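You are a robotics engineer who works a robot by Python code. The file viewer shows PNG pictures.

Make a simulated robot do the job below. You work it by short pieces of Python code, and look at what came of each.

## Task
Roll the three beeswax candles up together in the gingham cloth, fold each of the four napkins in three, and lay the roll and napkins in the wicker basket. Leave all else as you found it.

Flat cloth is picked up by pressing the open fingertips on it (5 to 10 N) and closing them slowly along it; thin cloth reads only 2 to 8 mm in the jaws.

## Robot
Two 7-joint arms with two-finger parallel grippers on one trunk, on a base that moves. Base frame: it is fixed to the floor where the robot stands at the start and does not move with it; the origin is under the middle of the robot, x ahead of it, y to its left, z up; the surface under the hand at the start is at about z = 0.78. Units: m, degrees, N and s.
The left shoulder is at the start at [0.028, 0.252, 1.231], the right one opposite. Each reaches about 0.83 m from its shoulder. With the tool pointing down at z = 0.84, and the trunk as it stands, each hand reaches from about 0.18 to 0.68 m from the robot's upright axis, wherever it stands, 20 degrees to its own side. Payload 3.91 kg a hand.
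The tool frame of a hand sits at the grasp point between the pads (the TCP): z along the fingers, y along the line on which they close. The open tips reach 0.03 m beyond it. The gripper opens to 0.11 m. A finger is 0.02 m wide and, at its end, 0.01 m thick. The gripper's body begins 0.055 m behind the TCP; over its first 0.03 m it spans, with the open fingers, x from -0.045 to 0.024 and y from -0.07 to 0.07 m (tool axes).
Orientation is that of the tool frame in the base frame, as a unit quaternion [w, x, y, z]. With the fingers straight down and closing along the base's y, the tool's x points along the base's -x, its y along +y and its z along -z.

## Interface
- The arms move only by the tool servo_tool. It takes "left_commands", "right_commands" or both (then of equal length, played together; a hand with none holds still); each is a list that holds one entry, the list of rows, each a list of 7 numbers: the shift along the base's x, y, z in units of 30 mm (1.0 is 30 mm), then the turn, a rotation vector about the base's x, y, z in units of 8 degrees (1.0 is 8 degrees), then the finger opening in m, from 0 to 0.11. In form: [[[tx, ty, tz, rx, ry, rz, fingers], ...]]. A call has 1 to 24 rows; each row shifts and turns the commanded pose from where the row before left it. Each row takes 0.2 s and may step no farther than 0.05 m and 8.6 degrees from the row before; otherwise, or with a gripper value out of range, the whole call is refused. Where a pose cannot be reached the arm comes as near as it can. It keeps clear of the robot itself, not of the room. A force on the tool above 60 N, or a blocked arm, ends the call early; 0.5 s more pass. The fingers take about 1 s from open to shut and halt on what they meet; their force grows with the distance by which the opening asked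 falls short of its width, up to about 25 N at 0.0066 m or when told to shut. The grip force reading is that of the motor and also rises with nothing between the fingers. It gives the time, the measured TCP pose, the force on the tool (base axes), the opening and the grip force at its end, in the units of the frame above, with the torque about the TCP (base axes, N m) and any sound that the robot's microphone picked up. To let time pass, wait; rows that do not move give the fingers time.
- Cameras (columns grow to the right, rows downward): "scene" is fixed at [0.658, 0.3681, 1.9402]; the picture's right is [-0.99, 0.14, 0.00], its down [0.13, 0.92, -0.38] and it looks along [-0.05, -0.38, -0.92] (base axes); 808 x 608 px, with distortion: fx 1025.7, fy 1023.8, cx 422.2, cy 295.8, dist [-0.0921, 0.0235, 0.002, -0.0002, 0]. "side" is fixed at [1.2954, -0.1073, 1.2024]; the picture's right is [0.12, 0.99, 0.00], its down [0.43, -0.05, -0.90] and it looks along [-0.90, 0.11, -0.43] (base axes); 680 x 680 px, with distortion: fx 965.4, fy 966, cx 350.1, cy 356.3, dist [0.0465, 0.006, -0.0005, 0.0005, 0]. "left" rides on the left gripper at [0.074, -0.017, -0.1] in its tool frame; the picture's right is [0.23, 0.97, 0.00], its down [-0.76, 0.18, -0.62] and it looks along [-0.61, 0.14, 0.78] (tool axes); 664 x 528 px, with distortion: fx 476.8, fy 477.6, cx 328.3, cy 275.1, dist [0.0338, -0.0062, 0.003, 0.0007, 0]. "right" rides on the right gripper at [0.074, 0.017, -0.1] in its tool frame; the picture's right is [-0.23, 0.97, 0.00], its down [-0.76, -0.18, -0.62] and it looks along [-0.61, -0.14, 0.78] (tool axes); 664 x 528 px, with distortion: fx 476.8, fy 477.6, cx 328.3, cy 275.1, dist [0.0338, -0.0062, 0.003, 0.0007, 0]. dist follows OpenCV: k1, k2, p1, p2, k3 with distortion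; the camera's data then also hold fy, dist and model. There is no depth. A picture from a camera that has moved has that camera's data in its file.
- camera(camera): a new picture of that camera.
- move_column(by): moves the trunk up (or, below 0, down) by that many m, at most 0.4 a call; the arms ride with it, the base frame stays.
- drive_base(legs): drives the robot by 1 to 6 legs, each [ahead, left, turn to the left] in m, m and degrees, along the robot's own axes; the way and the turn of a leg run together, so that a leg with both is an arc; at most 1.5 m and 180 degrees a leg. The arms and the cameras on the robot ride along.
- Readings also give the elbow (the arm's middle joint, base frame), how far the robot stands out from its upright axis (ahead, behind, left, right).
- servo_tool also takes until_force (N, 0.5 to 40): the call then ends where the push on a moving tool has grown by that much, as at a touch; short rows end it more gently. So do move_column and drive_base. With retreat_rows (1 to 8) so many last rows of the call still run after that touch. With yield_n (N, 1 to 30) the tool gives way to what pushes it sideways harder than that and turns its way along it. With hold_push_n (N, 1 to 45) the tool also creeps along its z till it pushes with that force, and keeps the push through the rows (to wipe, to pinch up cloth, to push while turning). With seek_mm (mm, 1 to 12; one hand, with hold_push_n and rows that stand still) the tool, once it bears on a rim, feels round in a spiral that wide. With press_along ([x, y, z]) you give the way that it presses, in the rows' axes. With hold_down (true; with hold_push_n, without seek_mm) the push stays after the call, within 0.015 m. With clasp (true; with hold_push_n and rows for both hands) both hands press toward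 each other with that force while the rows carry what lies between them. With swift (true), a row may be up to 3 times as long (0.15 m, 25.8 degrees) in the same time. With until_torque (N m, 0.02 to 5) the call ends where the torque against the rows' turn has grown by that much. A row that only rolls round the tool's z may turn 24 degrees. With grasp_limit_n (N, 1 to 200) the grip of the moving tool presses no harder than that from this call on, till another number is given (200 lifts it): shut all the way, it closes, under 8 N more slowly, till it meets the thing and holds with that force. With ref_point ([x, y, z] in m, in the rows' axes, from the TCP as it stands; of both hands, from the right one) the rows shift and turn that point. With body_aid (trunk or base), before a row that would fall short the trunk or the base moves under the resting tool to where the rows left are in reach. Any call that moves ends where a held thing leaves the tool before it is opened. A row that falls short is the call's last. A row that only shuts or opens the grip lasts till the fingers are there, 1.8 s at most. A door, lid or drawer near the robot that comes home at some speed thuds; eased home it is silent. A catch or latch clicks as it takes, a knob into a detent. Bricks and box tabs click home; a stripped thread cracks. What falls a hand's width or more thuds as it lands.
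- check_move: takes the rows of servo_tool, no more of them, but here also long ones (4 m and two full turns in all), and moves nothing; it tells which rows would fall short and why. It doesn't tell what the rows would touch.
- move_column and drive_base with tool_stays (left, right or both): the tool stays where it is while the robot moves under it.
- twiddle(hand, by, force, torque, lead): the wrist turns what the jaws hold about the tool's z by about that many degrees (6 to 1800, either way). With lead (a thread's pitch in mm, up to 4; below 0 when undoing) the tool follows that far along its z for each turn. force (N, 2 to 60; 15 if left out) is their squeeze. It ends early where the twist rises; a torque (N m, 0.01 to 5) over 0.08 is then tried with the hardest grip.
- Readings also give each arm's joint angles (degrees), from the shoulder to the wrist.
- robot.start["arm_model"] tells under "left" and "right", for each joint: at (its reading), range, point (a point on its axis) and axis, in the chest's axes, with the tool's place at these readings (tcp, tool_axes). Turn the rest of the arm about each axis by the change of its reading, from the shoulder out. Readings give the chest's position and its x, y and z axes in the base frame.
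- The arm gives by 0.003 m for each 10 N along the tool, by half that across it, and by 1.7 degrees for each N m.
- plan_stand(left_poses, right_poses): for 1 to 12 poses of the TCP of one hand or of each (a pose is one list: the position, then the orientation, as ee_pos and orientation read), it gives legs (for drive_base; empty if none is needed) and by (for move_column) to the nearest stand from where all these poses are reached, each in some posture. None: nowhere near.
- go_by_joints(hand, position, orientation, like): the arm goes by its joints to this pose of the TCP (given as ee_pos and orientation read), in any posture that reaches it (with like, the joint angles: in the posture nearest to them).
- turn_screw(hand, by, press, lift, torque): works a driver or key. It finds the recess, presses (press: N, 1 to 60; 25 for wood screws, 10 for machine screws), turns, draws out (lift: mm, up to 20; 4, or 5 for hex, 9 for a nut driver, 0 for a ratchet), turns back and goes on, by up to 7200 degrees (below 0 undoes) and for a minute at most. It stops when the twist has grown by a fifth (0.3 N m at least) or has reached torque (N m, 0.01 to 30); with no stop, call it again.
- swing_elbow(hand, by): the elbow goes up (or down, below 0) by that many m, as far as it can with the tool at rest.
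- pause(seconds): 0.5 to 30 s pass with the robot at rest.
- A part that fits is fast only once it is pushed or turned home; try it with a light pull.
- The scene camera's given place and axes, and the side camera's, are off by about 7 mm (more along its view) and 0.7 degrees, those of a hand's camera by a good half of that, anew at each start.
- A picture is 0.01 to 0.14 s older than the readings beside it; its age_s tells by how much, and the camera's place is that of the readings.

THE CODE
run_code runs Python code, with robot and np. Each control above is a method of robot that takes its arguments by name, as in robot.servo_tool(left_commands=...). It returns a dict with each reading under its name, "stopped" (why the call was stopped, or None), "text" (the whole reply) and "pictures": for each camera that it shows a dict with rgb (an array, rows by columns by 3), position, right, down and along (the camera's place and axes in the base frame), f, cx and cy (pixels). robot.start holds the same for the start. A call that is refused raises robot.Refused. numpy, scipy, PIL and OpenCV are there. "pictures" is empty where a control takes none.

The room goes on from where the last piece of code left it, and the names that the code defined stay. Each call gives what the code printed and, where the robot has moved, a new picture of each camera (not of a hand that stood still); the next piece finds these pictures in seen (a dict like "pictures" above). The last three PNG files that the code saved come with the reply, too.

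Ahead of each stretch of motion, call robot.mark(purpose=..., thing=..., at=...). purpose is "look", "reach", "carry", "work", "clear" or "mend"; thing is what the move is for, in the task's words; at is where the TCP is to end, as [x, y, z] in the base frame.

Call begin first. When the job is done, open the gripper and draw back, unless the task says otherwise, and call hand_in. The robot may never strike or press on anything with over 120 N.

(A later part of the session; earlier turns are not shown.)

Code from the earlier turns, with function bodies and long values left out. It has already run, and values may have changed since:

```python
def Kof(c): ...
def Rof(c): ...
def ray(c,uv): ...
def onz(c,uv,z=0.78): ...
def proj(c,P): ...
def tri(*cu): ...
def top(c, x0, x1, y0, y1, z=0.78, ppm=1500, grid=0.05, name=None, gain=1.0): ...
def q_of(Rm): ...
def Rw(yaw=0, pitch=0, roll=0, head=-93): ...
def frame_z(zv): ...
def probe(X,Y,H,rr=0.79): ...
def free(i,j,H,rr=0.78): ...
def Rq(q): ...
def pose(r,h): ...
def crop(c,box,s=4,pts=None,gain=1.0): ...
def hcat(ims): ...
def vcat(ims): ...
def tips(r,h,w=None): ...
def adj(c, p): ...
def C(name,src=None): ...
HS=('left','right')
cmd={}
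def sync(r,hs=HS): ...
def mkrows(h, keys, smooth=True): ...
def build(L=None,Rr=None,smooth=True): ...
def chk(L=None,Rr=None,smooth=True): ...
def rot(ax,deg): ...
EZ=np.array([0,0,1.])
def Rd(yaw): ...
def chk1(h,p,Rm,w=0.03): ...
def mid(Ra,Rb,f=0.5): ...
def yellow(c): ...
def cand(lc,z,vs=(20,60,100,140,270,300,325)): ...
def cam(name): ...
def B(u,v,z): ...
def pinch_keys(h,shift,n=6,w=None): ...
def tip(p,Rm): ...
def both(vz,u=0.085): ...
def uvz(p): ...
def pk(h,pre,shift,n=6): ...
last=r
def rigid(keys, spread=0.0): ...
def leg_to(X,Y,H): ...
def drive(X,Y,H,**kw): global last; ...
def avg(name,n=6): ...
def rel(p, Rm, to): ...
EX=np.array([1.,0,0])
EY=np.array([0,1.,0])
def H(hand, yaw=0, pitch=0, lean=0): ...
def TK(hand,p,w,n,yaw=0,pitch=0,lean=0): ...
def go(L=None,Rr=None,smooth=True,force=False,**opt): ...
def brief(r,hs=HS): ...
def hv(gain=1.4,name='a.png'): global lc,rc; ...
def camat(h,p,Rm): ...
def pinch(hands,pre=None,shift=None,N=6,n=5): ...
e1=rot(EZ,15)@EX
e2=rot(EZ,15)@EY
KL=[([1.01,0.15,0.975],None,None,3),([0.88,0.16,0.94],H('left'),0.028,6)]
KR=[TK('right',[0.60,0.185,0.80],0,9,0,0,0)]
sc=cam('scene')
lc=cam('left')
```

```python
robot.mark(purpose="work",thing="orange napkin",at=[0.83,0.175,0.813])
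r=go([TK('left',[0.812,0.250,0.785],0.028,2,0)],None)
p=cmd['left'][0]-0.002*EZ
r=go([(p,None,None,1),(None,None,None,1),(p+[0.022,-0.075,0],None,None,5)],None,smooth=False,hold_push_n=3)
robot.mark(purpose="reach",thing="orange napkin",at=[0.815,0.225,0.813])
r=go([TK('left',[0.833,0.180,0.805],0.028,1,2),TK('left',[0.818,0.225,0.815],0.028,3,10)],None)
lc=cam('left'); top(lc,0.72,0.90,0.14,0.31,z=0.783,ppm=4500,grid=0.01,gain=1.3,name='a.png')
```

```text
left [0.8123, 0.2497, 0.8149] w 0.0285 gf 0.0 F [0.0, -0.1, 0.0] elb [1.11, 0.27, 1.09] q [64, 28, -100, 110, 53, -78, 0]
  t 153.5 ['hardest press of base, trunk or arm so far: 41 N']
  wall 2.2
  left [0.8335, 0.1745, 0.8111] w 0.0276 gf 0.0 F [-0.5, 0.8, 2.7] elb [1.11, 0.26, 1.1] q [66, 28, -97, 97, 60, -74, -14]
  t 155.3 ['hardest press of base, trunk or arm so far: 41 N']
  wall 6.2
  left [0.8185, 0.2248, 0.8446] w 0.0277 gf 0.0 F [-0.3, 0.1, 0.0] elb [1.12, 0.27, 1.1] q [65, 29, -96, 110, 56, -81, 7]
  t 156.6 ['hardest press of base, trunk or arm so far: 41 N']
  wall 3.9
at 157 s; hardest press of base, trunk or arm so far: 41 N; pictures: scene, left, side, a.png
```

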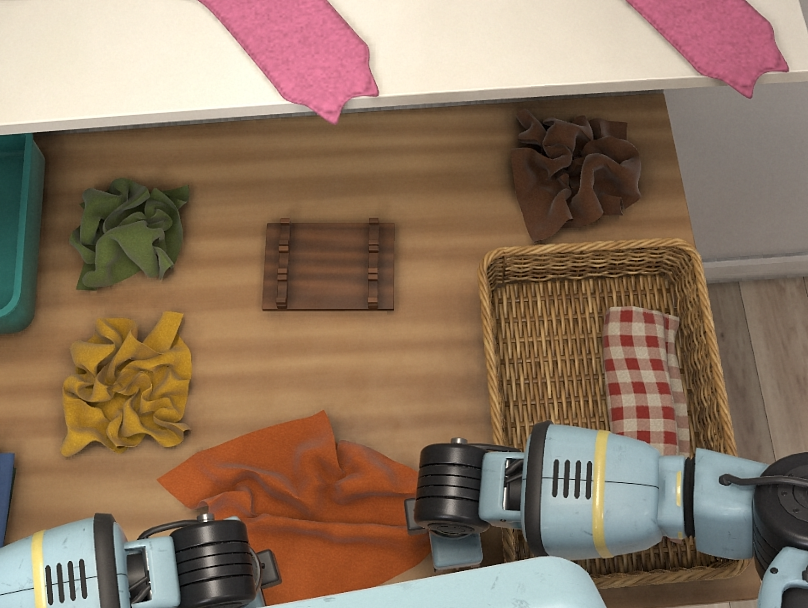

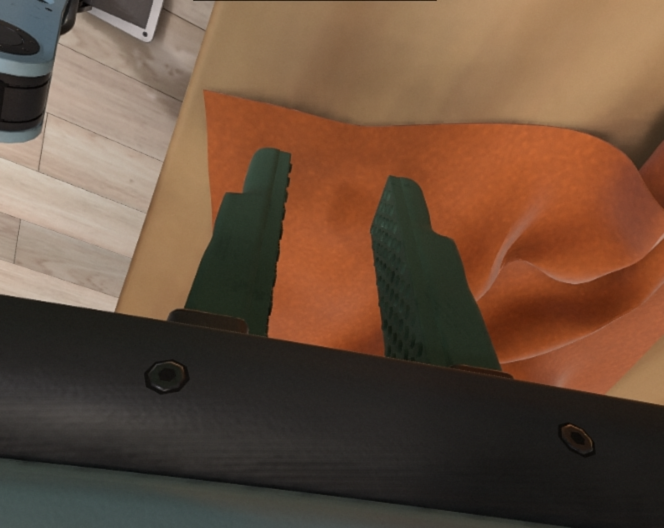

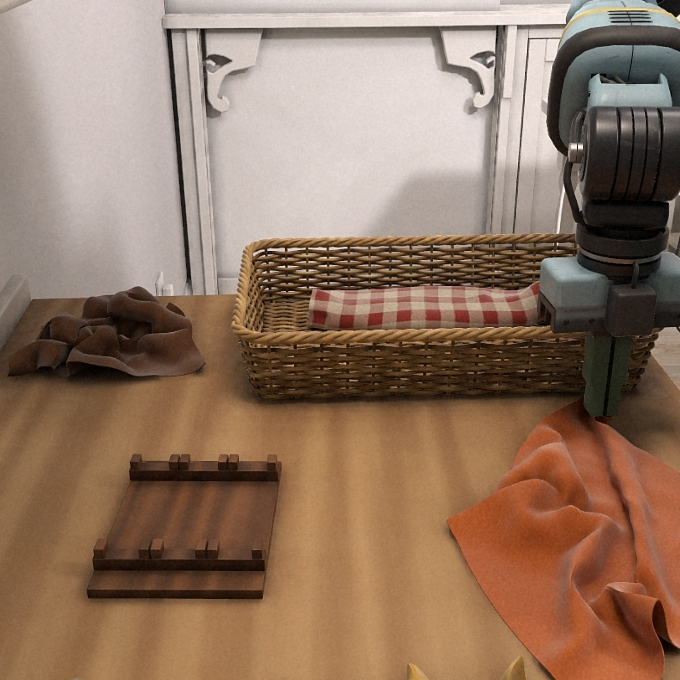

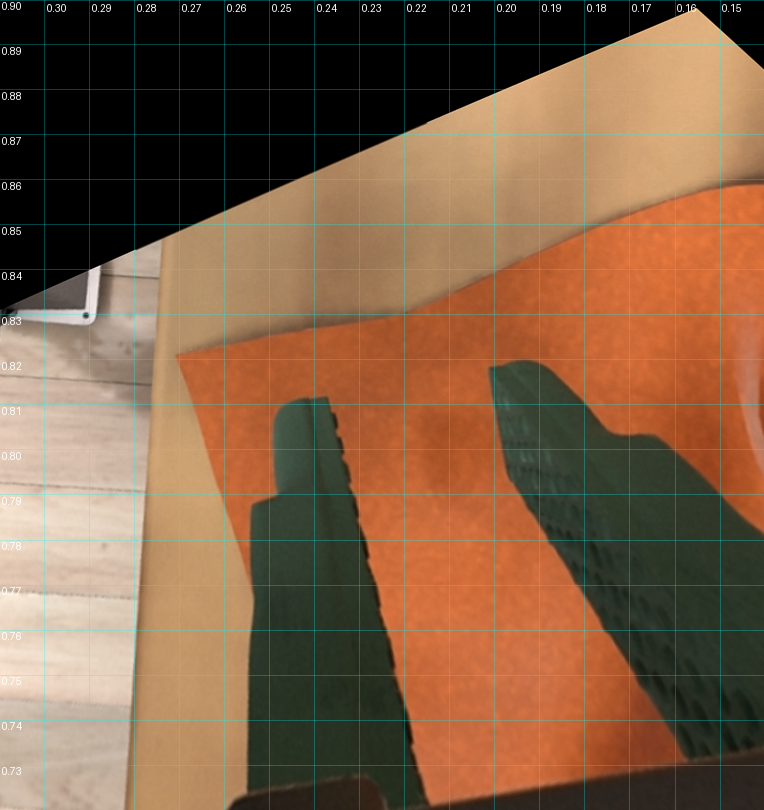

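```python
def corner_pose(D,yaw,hand,w=0.026,side=0.014,cover=0.004,edge=+1):
    # edge=+1: corner on the near edge; -1: on the far edge
    e1=rot(EZ,yaw)@EX; e2=rot(EZ,yaw)@EY; s=1 if hand=='left' else -1
    return np.array([D[0],D[1],0])-s*side*e1-edge*(cover+w/2)*e2
p=corner_pose((0.821,0.2705),17,'left')
r=go([TK('left',p+[0,0,0.786],0.026,3,17)],None)
r=pinch(['left'],None,{'left':-0.007*(rot(EZ,17)@EY)})
robot.mark(purpose="work",thing="orange napkin",at=[0.61,0.0,1.06])
def two(c,d,w,n,yaw=-3,pitch=0,lean=0):
    e=rot(EZ,yaw)@EX; c=np.array(c,float)
    return TK('left',c+e*d/2,w,n,yaw,pitch,lean),TK('right',c-e*d/2,w,n,yaw,pitch,lean)
def go2(keys,**opt):
    KK=[two(*k) for k in keys]; return go([k[0] for k in KK],[k[1] for k in KK],**opt)
r=go2([([0.708,0.205,0.83],0.215,0,3,12,4)])
hv()
```

```text
left [0.8126, 0.2501, 0.8159] w 0.0277 gf 0.0 F [-0.2, -0.2, -0.1] elb [1.11, 0.28, 1.08] q [60, 28, -97, 110, 51, -81, 16]
  t 157.8 ['hardest press of base, trunk or arm so far: 41 N']
  wall 4.0
  left [0.8143, 0.2437, 0.8116] w 0.0016 gf 21.6 F [-0.3, 1.3, 7.8] elb [1.11, 0.28, 1.07] q [60, 28, -96, 109, 51, -80, 14]
  t 160.5 ['hardest press of base, trunk or arm so far: 41 N']
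  wall 10.4
  left [0.8136, 0.229, 0.859] w 0.0016 gf 21.7 F [0.0, 0.0, 0.0] elb [1.11, 0.27, 1.1] q [65, 28, -95, 114, 52, -85, 12]
  right [0.6027, 0.1835, 0.861] w 0.0016 gf 25.6 F [-0.4, 0.1, 0.0] elb [0.32, 0.27, 1.15] q [75, 34, -102, 109, 60, -73, -21]
  t 162.2 ['hardest press of base, trunk or arm so far: 41 N']
  wall 7.7
at 162 s; hardest press of base, trunk or arm so far: 41 N; pictures: scene, right, left, side, a.png
```

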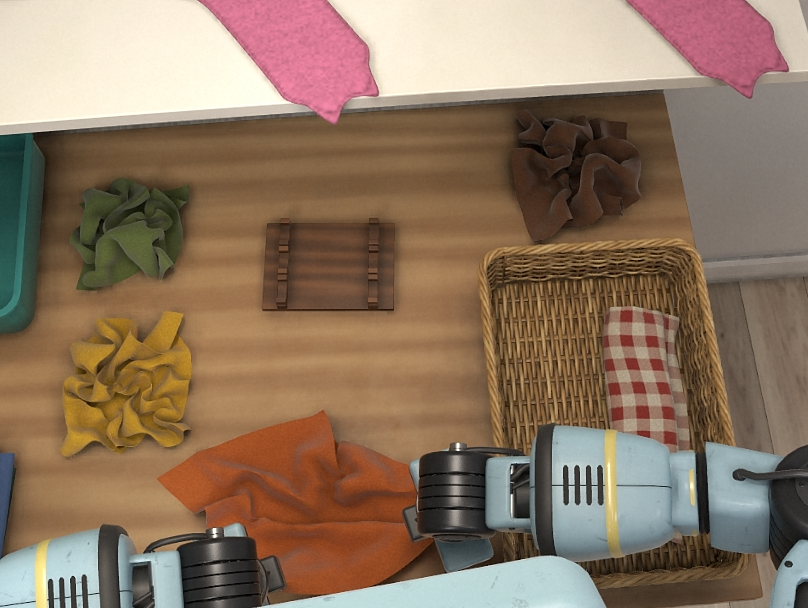

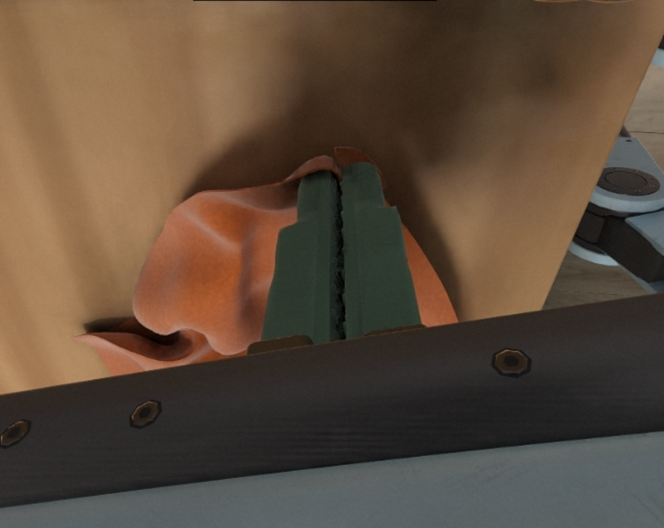

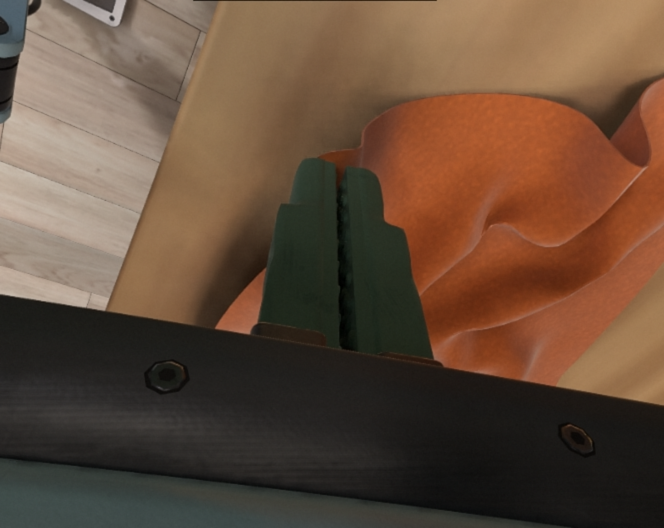

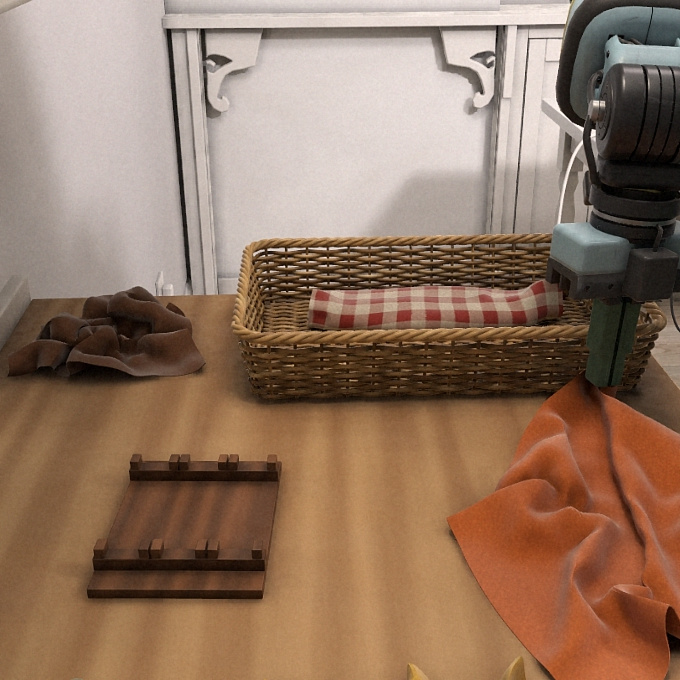

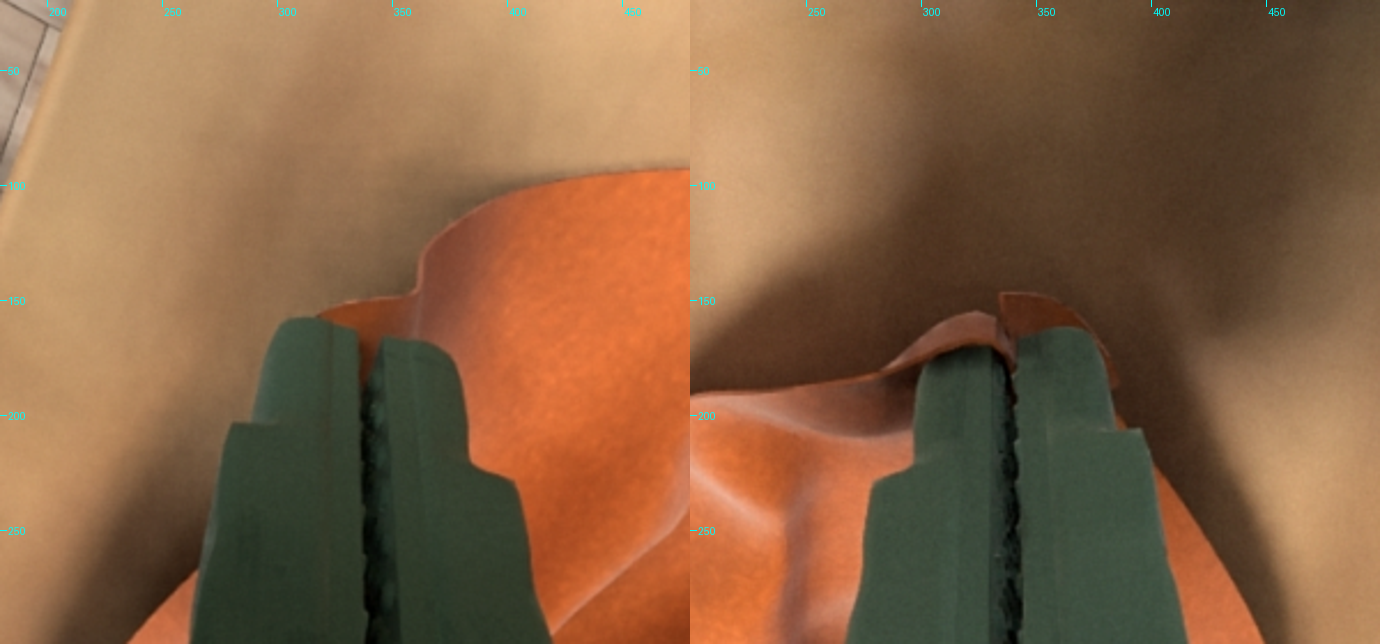

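```python
r=go2([([0.712,0.13,0.95],0.218,0,5,4,25),([0.712,0.02,1.045],0.222,0,6,-3,45)])
```

```text
left [0.8243, 0.0358, 1.0654] w 0.0016 gf 21.3 F [0.9, 0.0, -0.7] elb [1.13, 0.23, 1.22] q [88, 32, -91, 114, 36, -82, -5]
  right [0.6028, 0.0467, 1.0677] w 0.0016 gf 25.0 F [-0.1, -0.1, 0.2] elb [0.31, 0.26, 1.22] q [89, 35, -92, 117, 36, -84, -2]
  t 165.1 ['hardest press of base, trunk or arm so far: 41 N']
  wall 13.6
at 165 s; hardest press of base, trunk or arm so far: 41 N; pictures: scene, right, left, side
```

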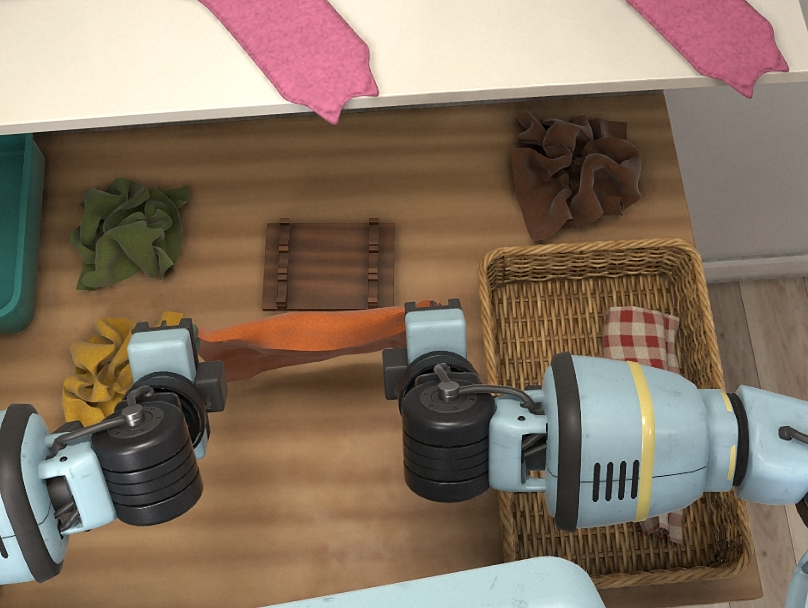

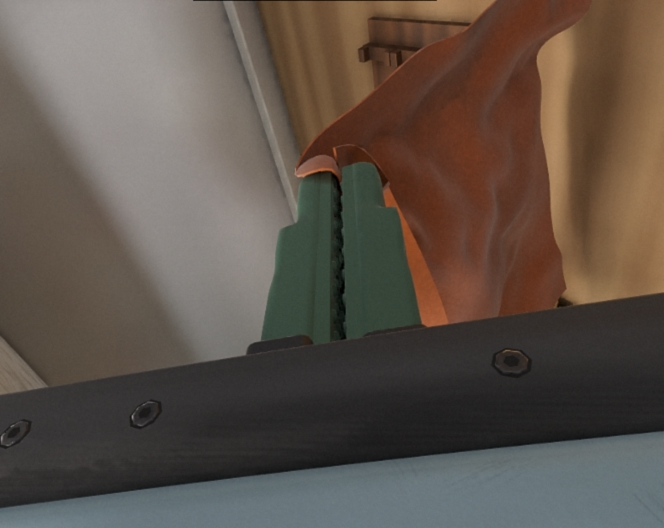

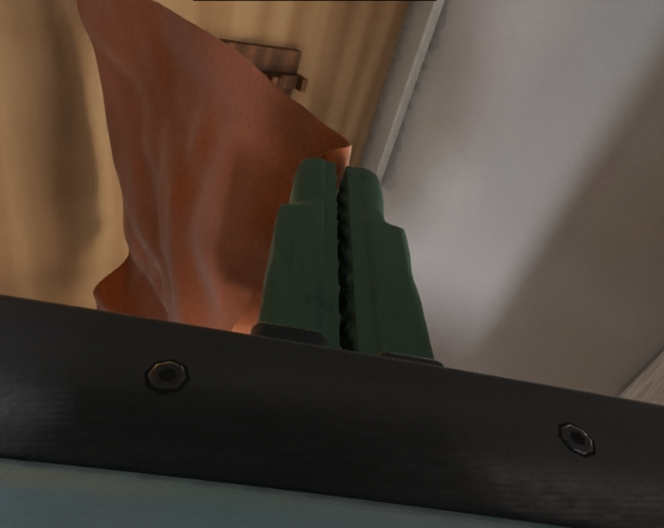

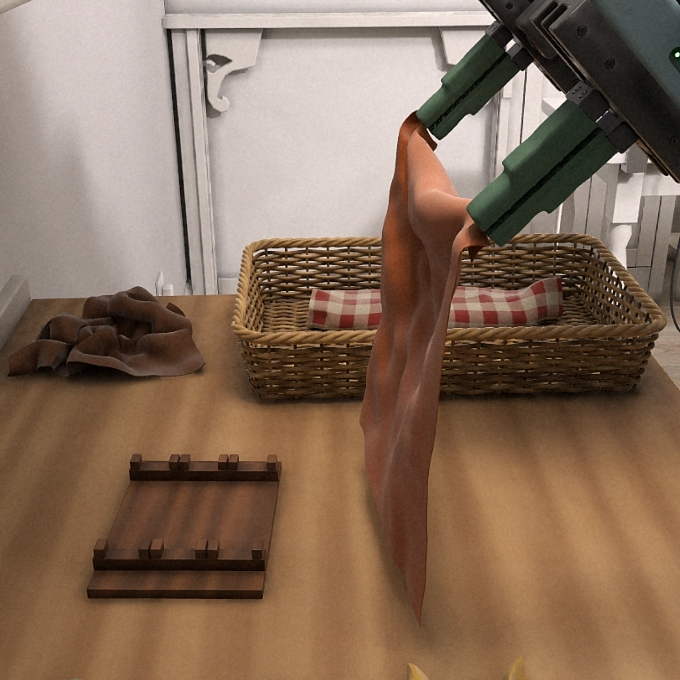

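```python
r=go2([([0.712,0.02,1.048],0.262,0,8,-3,45)],until_force=1.5)
def tipsep():
    a=[pose(last,h) for h in HS]; t=[p+0.03*Rm[:,2] for p,Rm in a]; return t,np.linalg.norm(t[0]-t[1])
print(tipsep())
```

```text
left [0.8331, 0.0355, 1.0666] w 0.0016 gf 21.5 F [0.2, 0.1, -1.0] elb [1.14, 0.24, 1.22] q [88, 34, -91, 115, 36, -81, -6]
  right [0.5944, 0.0468, 1.069] w 0.0016 gf 24.4 F [0.4, -0.3, 0.6] elb [0.3, 0.26, 1.23] q [90, 36, -93, 118, 37, -83, -2]
  t 169.5 ['hardest press of base, trunk or arm so far: 41 N', "stopped in row 5 (left hand): the force on the tool changed by as much as was asked; the commanded pose now lies on the row's line, as far along as the tool got"]
  wall 5.6
([array([0.83212444, 0.01415054, 1.04554653]), array([0.5932939 , 0.02558888, 1.04781356])], np.float64(0.23911504127618652))
at 170 s; hardest press of base, trunk or arm so far: 41 N; pictures: scene, right, left, side
```

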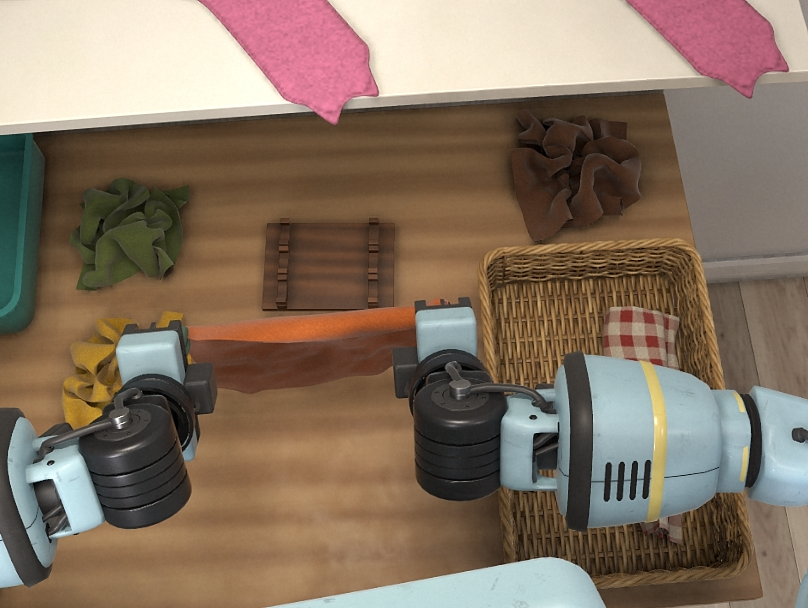

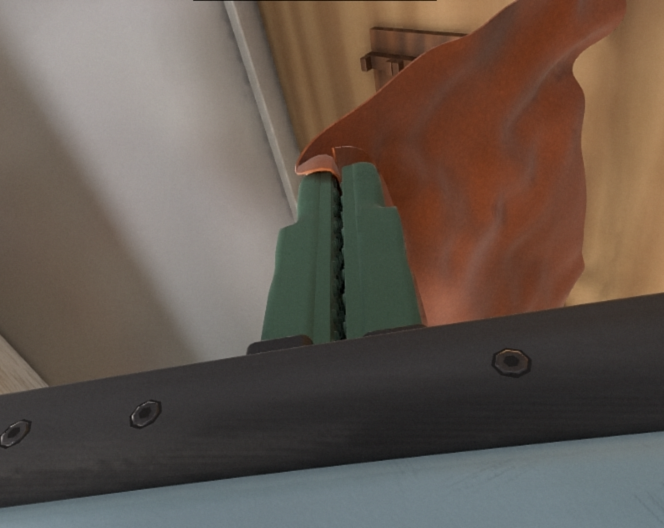

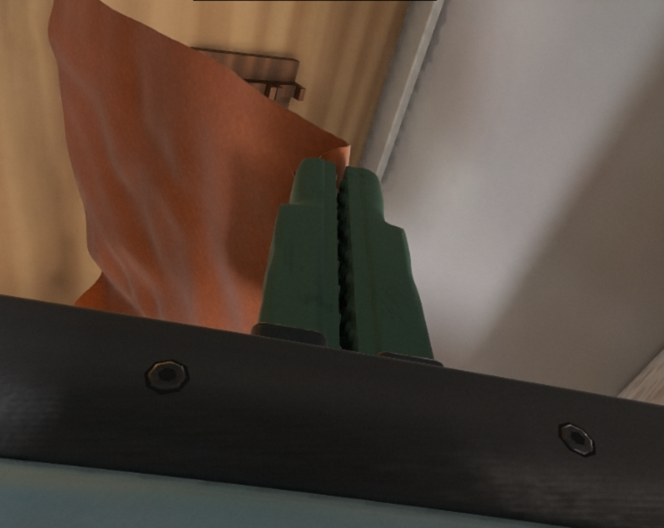

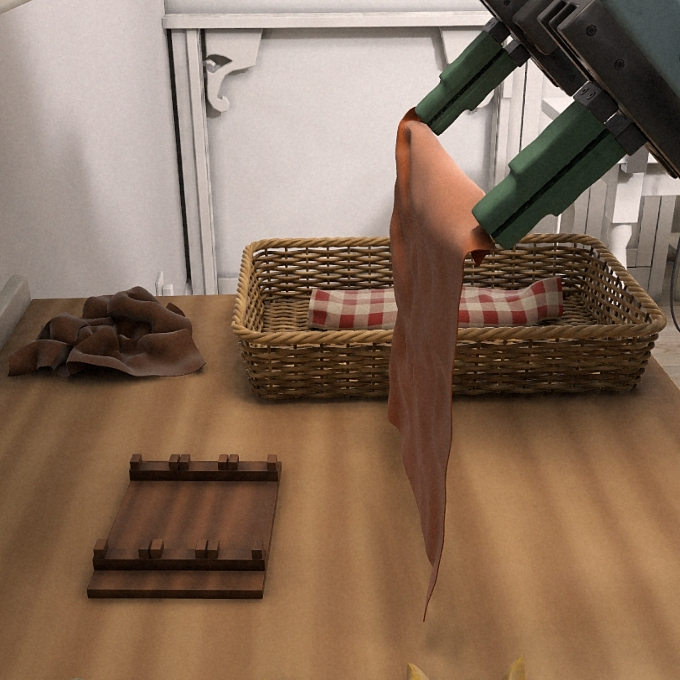

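```python
sd=C('side'); lc=C('left'); rc=C('right')
print(tri((sd,(425,621)),(lc,(54,-2))),tri((sd,(389,420)),(rc,(626,15))))
for x in (0.83,0.845): 
    d=ray(sd,(425,621))[0]; print(sd['position']+d*(x-sd['position'][0])/d[0])
sync(last)
r=go2([([0.712,0.045,1.034],0.238,0,2,-3,42),([0.712,0.125,0.955],0.238,0,5,-3,25),([0.712,0.205,0.868],0.238,0,6,-3,5)])
sc=cam('scene'); top(sc,0.53,0.93,-0.1,0.27,z=0.783,ppm=2500,grid=0.02,name='a.png')
```

```text
(array([ 0.81516842, -0.0063107 ,  0.78490747]), [0.0055, 0.0055]) (array([0.6106307 , 0.01187807, 0.8109927 ]), [0.0057, 0.0057])
[ 0.83       -0.00489692  0.79310347]
[ 0.845      -0.0081974   0.80629524]
  left [0.8311, 0.2013, 0.8978] w 0.0016 gf 21.1 F [-0.2, -0.2, 0.0] elb [1.13, 0.26, 1.14] q [72, 32, -95, 116, 59, -83, -5]
  right [0.593, 0.2139, 0.898] w 0.0016 gf 25.0 F [0.4, -0.2, 0.3] elb [0.3, 0.29, 1.15] q [74, 38, -97, 120, 59, -80, -2]
  t 173.4 ['hardest press of base, trunk or arm so far: 41 N']
  wall 11.8
at 173 s; hardest press of base, trunk or arm so far: 41 N; pictures: scene, right, left, side, a.png
```

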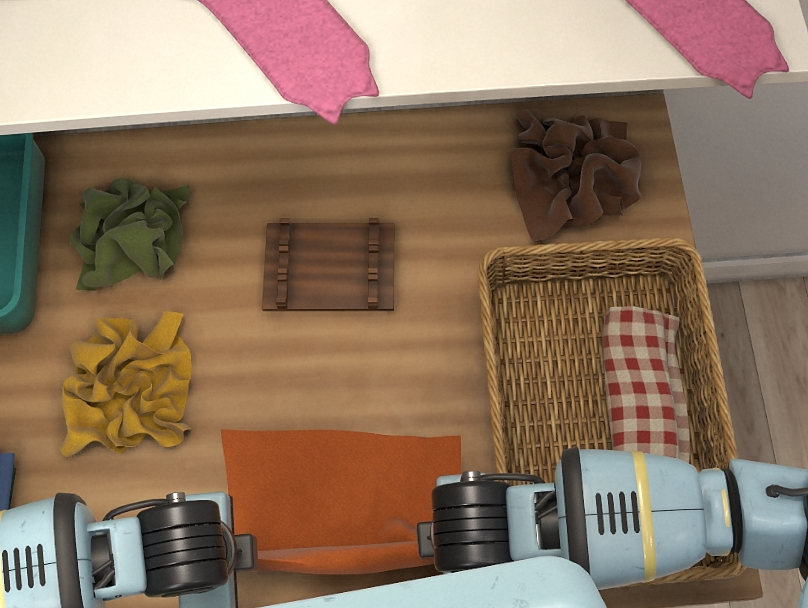

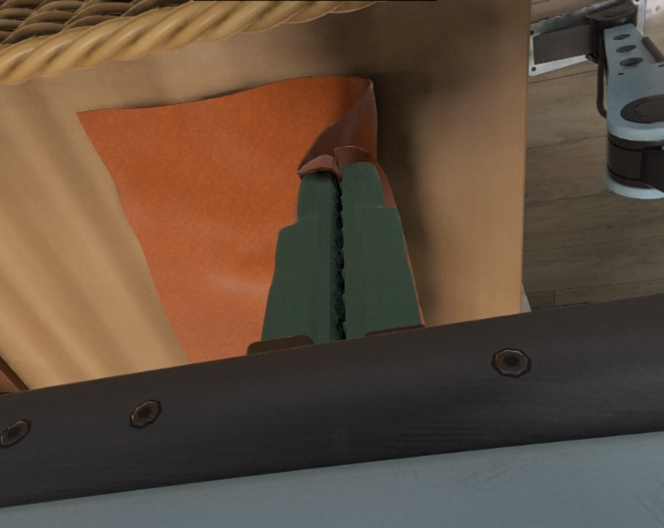

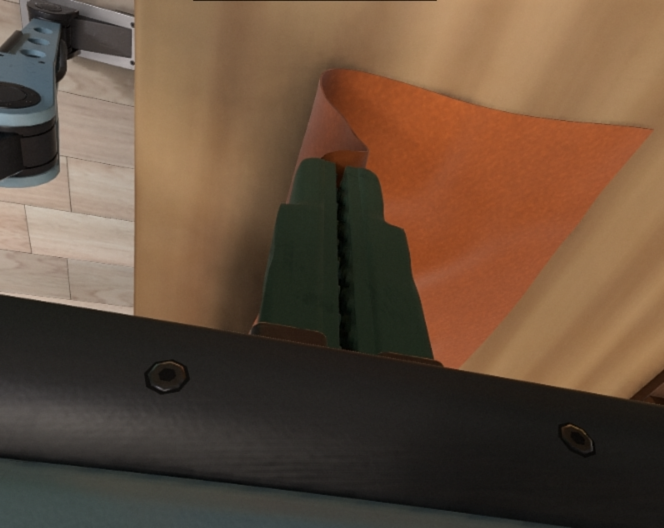

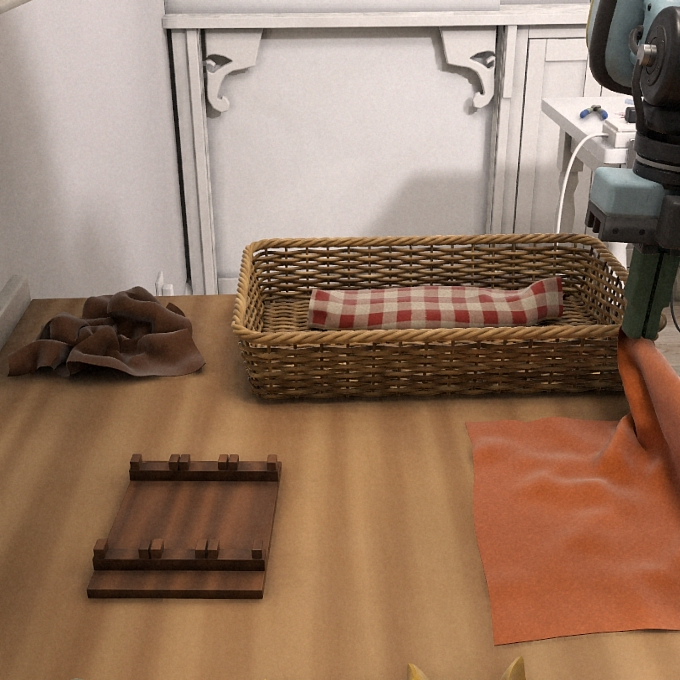

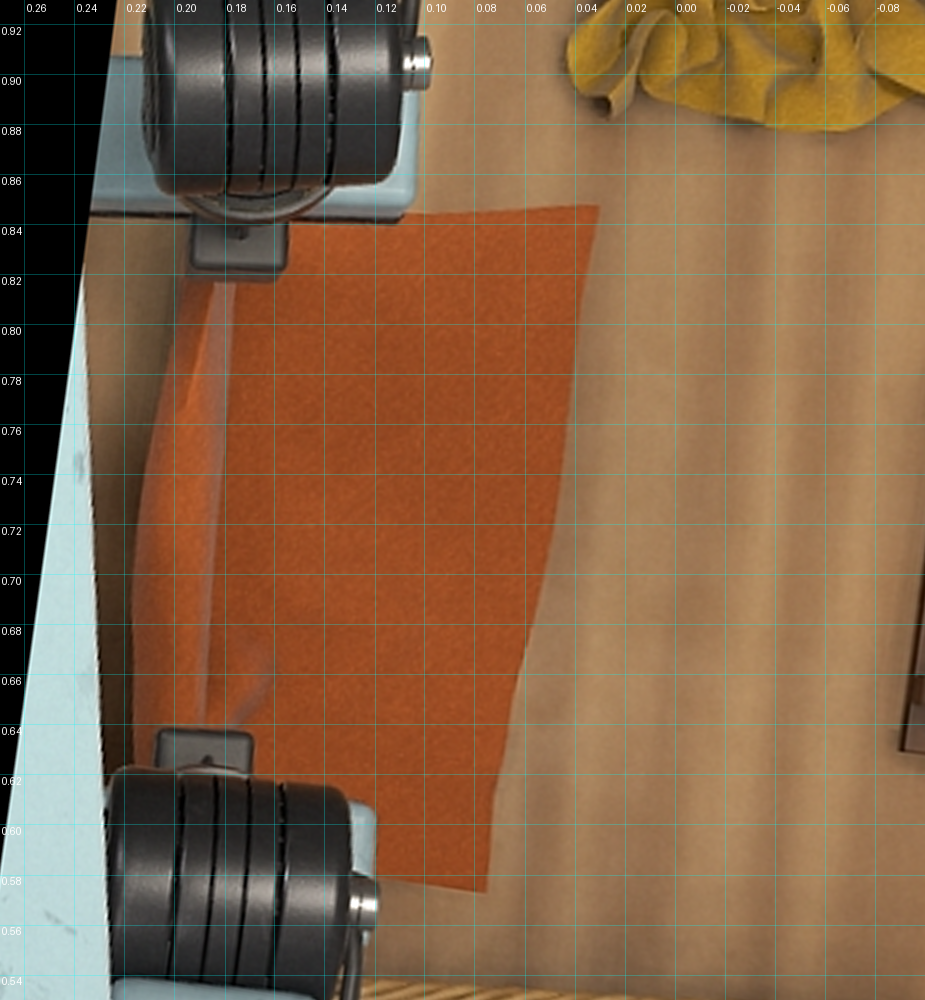

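```python
lc=cam('left'); rc=cam('right'); sd=cam('side')
print('L',onz(lc,[(651,129),(520,116),(440,95),(350,70),(325,72)],0.783).round(3)[:,:2].tolist())
print('R',onz(rc,[(77,112),(190,101),(260,85),(340,76),(370,79)],0.783).round(3)[:,:2].tolist())
print(tipsep())
vcat([hcat([crop(lc,(260,50,440,230),3.8,None,1.4),crop(rc,(250,50,430,230),3.8,None,1.4)]),crop(sd,(560,300,680,480),4,None,1.3)]).save('a.png')
```

```text
L [[0.84, 0.038], [0.836, 0.104], [0.839, 0.145], [0.843, 0.187], [0.841, 0.197]]
R [[0.567, 0.08], [0.576, 0.137], [0.577, 0.171], [0.582, 0.207], [0.587, 0.22]]
([array([0.83092255, 0.19890571, 0.86789622]), array([0.59305434, 0.21138052, 0.86810603])], np.float64(0.23819519973037367))
at 176 s; hardest press of base, trunk or arm so far: 41 N; pictures: a.png
```

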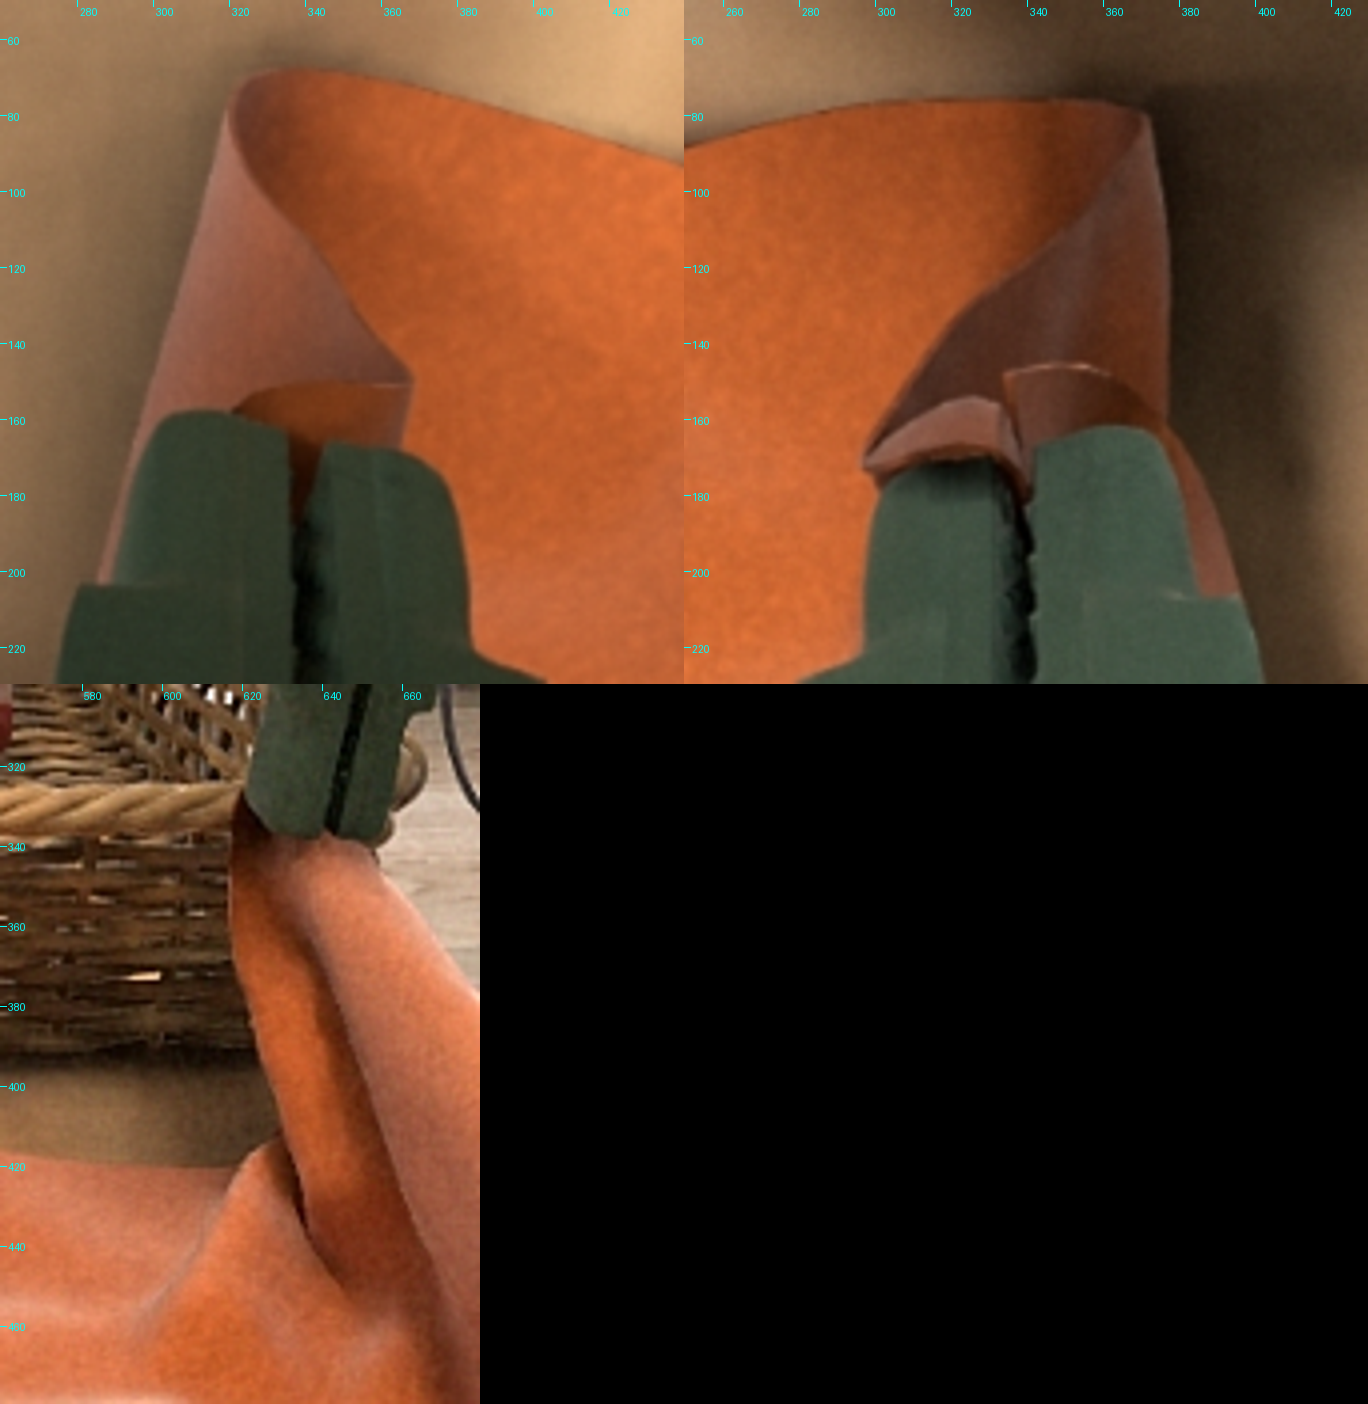

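```python
robot.mark(purpose="work",thing="orange napkin",at=[0.595,0.205,0.823])
r=go2([([0.715,0.243,0.836],0.238,0,4,-10,0),([0.713,0.215,0.824],0.238,0,3,-12,-15),([0.712,0.190,0.798],0.238,0,3,-12.5,-28)])
sc=cam('scene'); top(sc,0.53,0.93,-0.03,0.30,z=0.783,ppm=2500,grid=0.02,name='a.png')
```

```text
left [0.8252, 0.15, 0.8249] w 0.0016 gf 21.5 F [-1.9, 0.0, 0.8] elb [1.03, 0.24, 1.11] q [70, 14, -94, 66, 89, -90, -48]
  right [0.5921, 0.2021, 0.8235] w 0.0016 gf 25.1 F [0.4, -0.2, -0.6] elb [0.34, 0.28, 1.1] q [65, 30, -92, 85, 90, -82, -24]
  t 179.4 ['hardest press of base, trunk or arm so far: 41 N']
  wall 10.6
at 179 s; hardest press of base, trunk or arm so far: 41 N; pictures: scene, right, left, side, a.png
```

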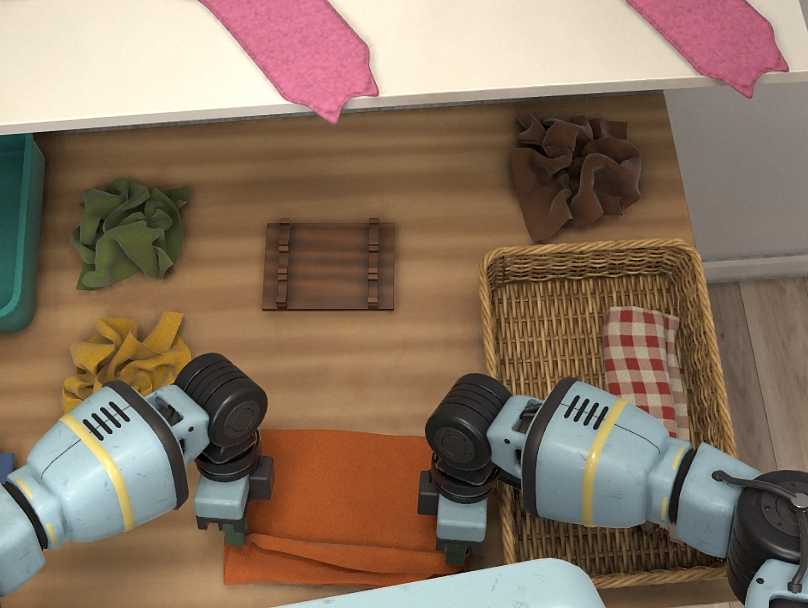

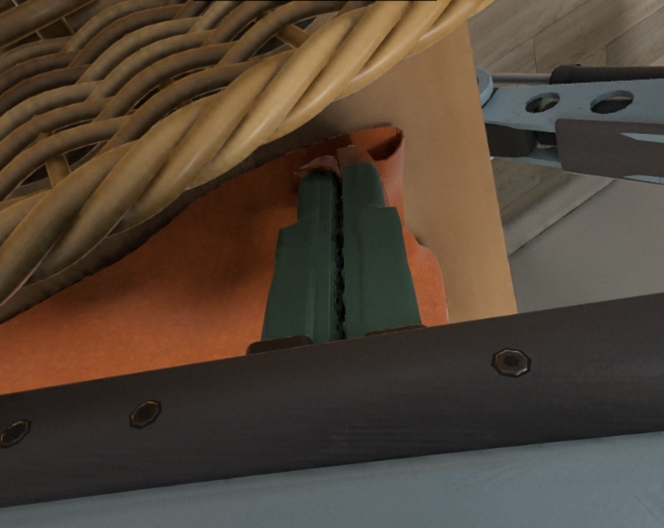

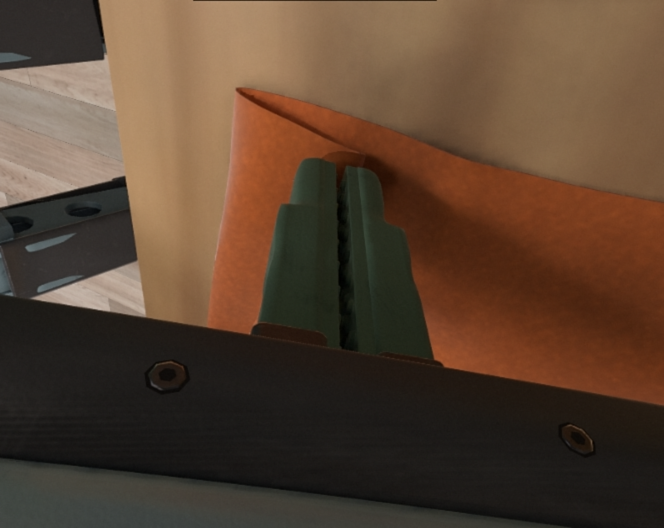

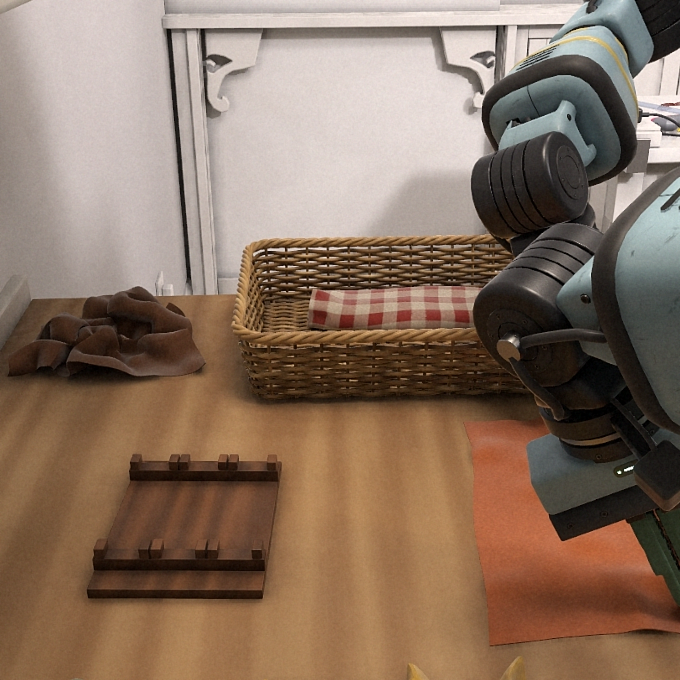

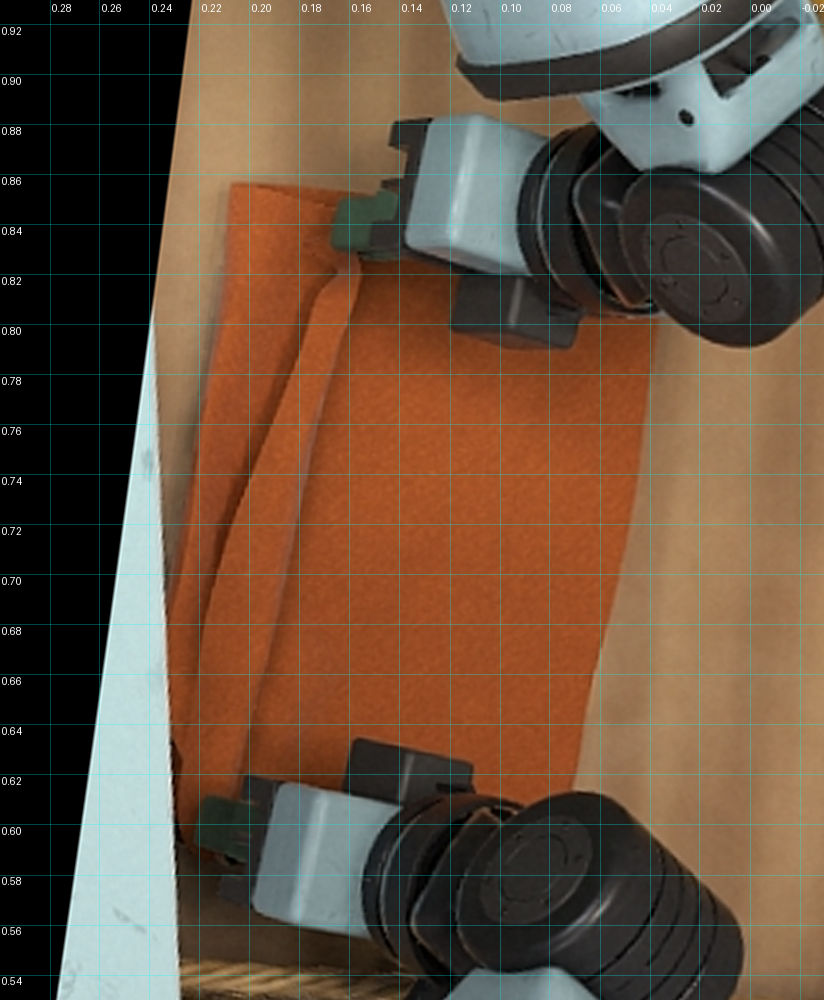

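```python
r=go2([([0.712,0.186,0.796],0.238,0,1,-12.5,-27),([0.712,0.185,0.796],0.238,0.010,2,-12.5,-26),([0.708,0.160,0.791],0.238,0.010,4,-12,-14)],smooth=False)
robot.mark(purpose="reach",thing="orange napkin",at=[0.585,0.095,0.813])
r=go2([([0.708,0.15,0.815],0.24,0.014,2,-11,-8),([0.705,0.075,0.815],0.246,0.026,3,-9,0)])
sc=cam('scene'); top(sc,0.53,0.93,-0.03,0.30,z=0.783,ppm=2500,grid=0.02,name='a.png')
```

```text
left [0.8235, 0.1281, 0.8194] w 0.0104 gf 0.0 F [-0.6, -0.3, 0.3] elb [1.06, 0.24, 1.11] q [70, 18, -95, 74, 79, -81, -42]
  right [0.5892, 0.1771, 0.8191] w 0.0102 gf 0.0 F [-0.1, -0.1, -0.1] elb [0.33, 0.28, 1.11] q [68, 31, -95, 91, 78, -75, -18]
  t 183.5 ['hardest press of base, trunk or arm so far: 41 N']
  wall 6.7
  left [0.8267, 0.0555, 0.8451] w 0.0264 gf 0.0 F [-0.4, 0.1, -0.1] elb [1.06, 0.23, 1.13] q [74, 19, -94, 72, 72, -74, -41]
  right [0.5827, 0.0945, 0.8435] w 0.0262 gf 0.1 F [-0.2, -0.1, -0.1] elb [0.34, 0.26, 1.13] q [72, 29, -94, 86, 69, -73, -21]
  t 185.6 ['hardest press of base, trunk or arm so far: 41 N']
  wall 3.0
at 186 s; hardest press of base, trunk or arm so far: 41 N; pictures: scene, right, left, side, a.png
```

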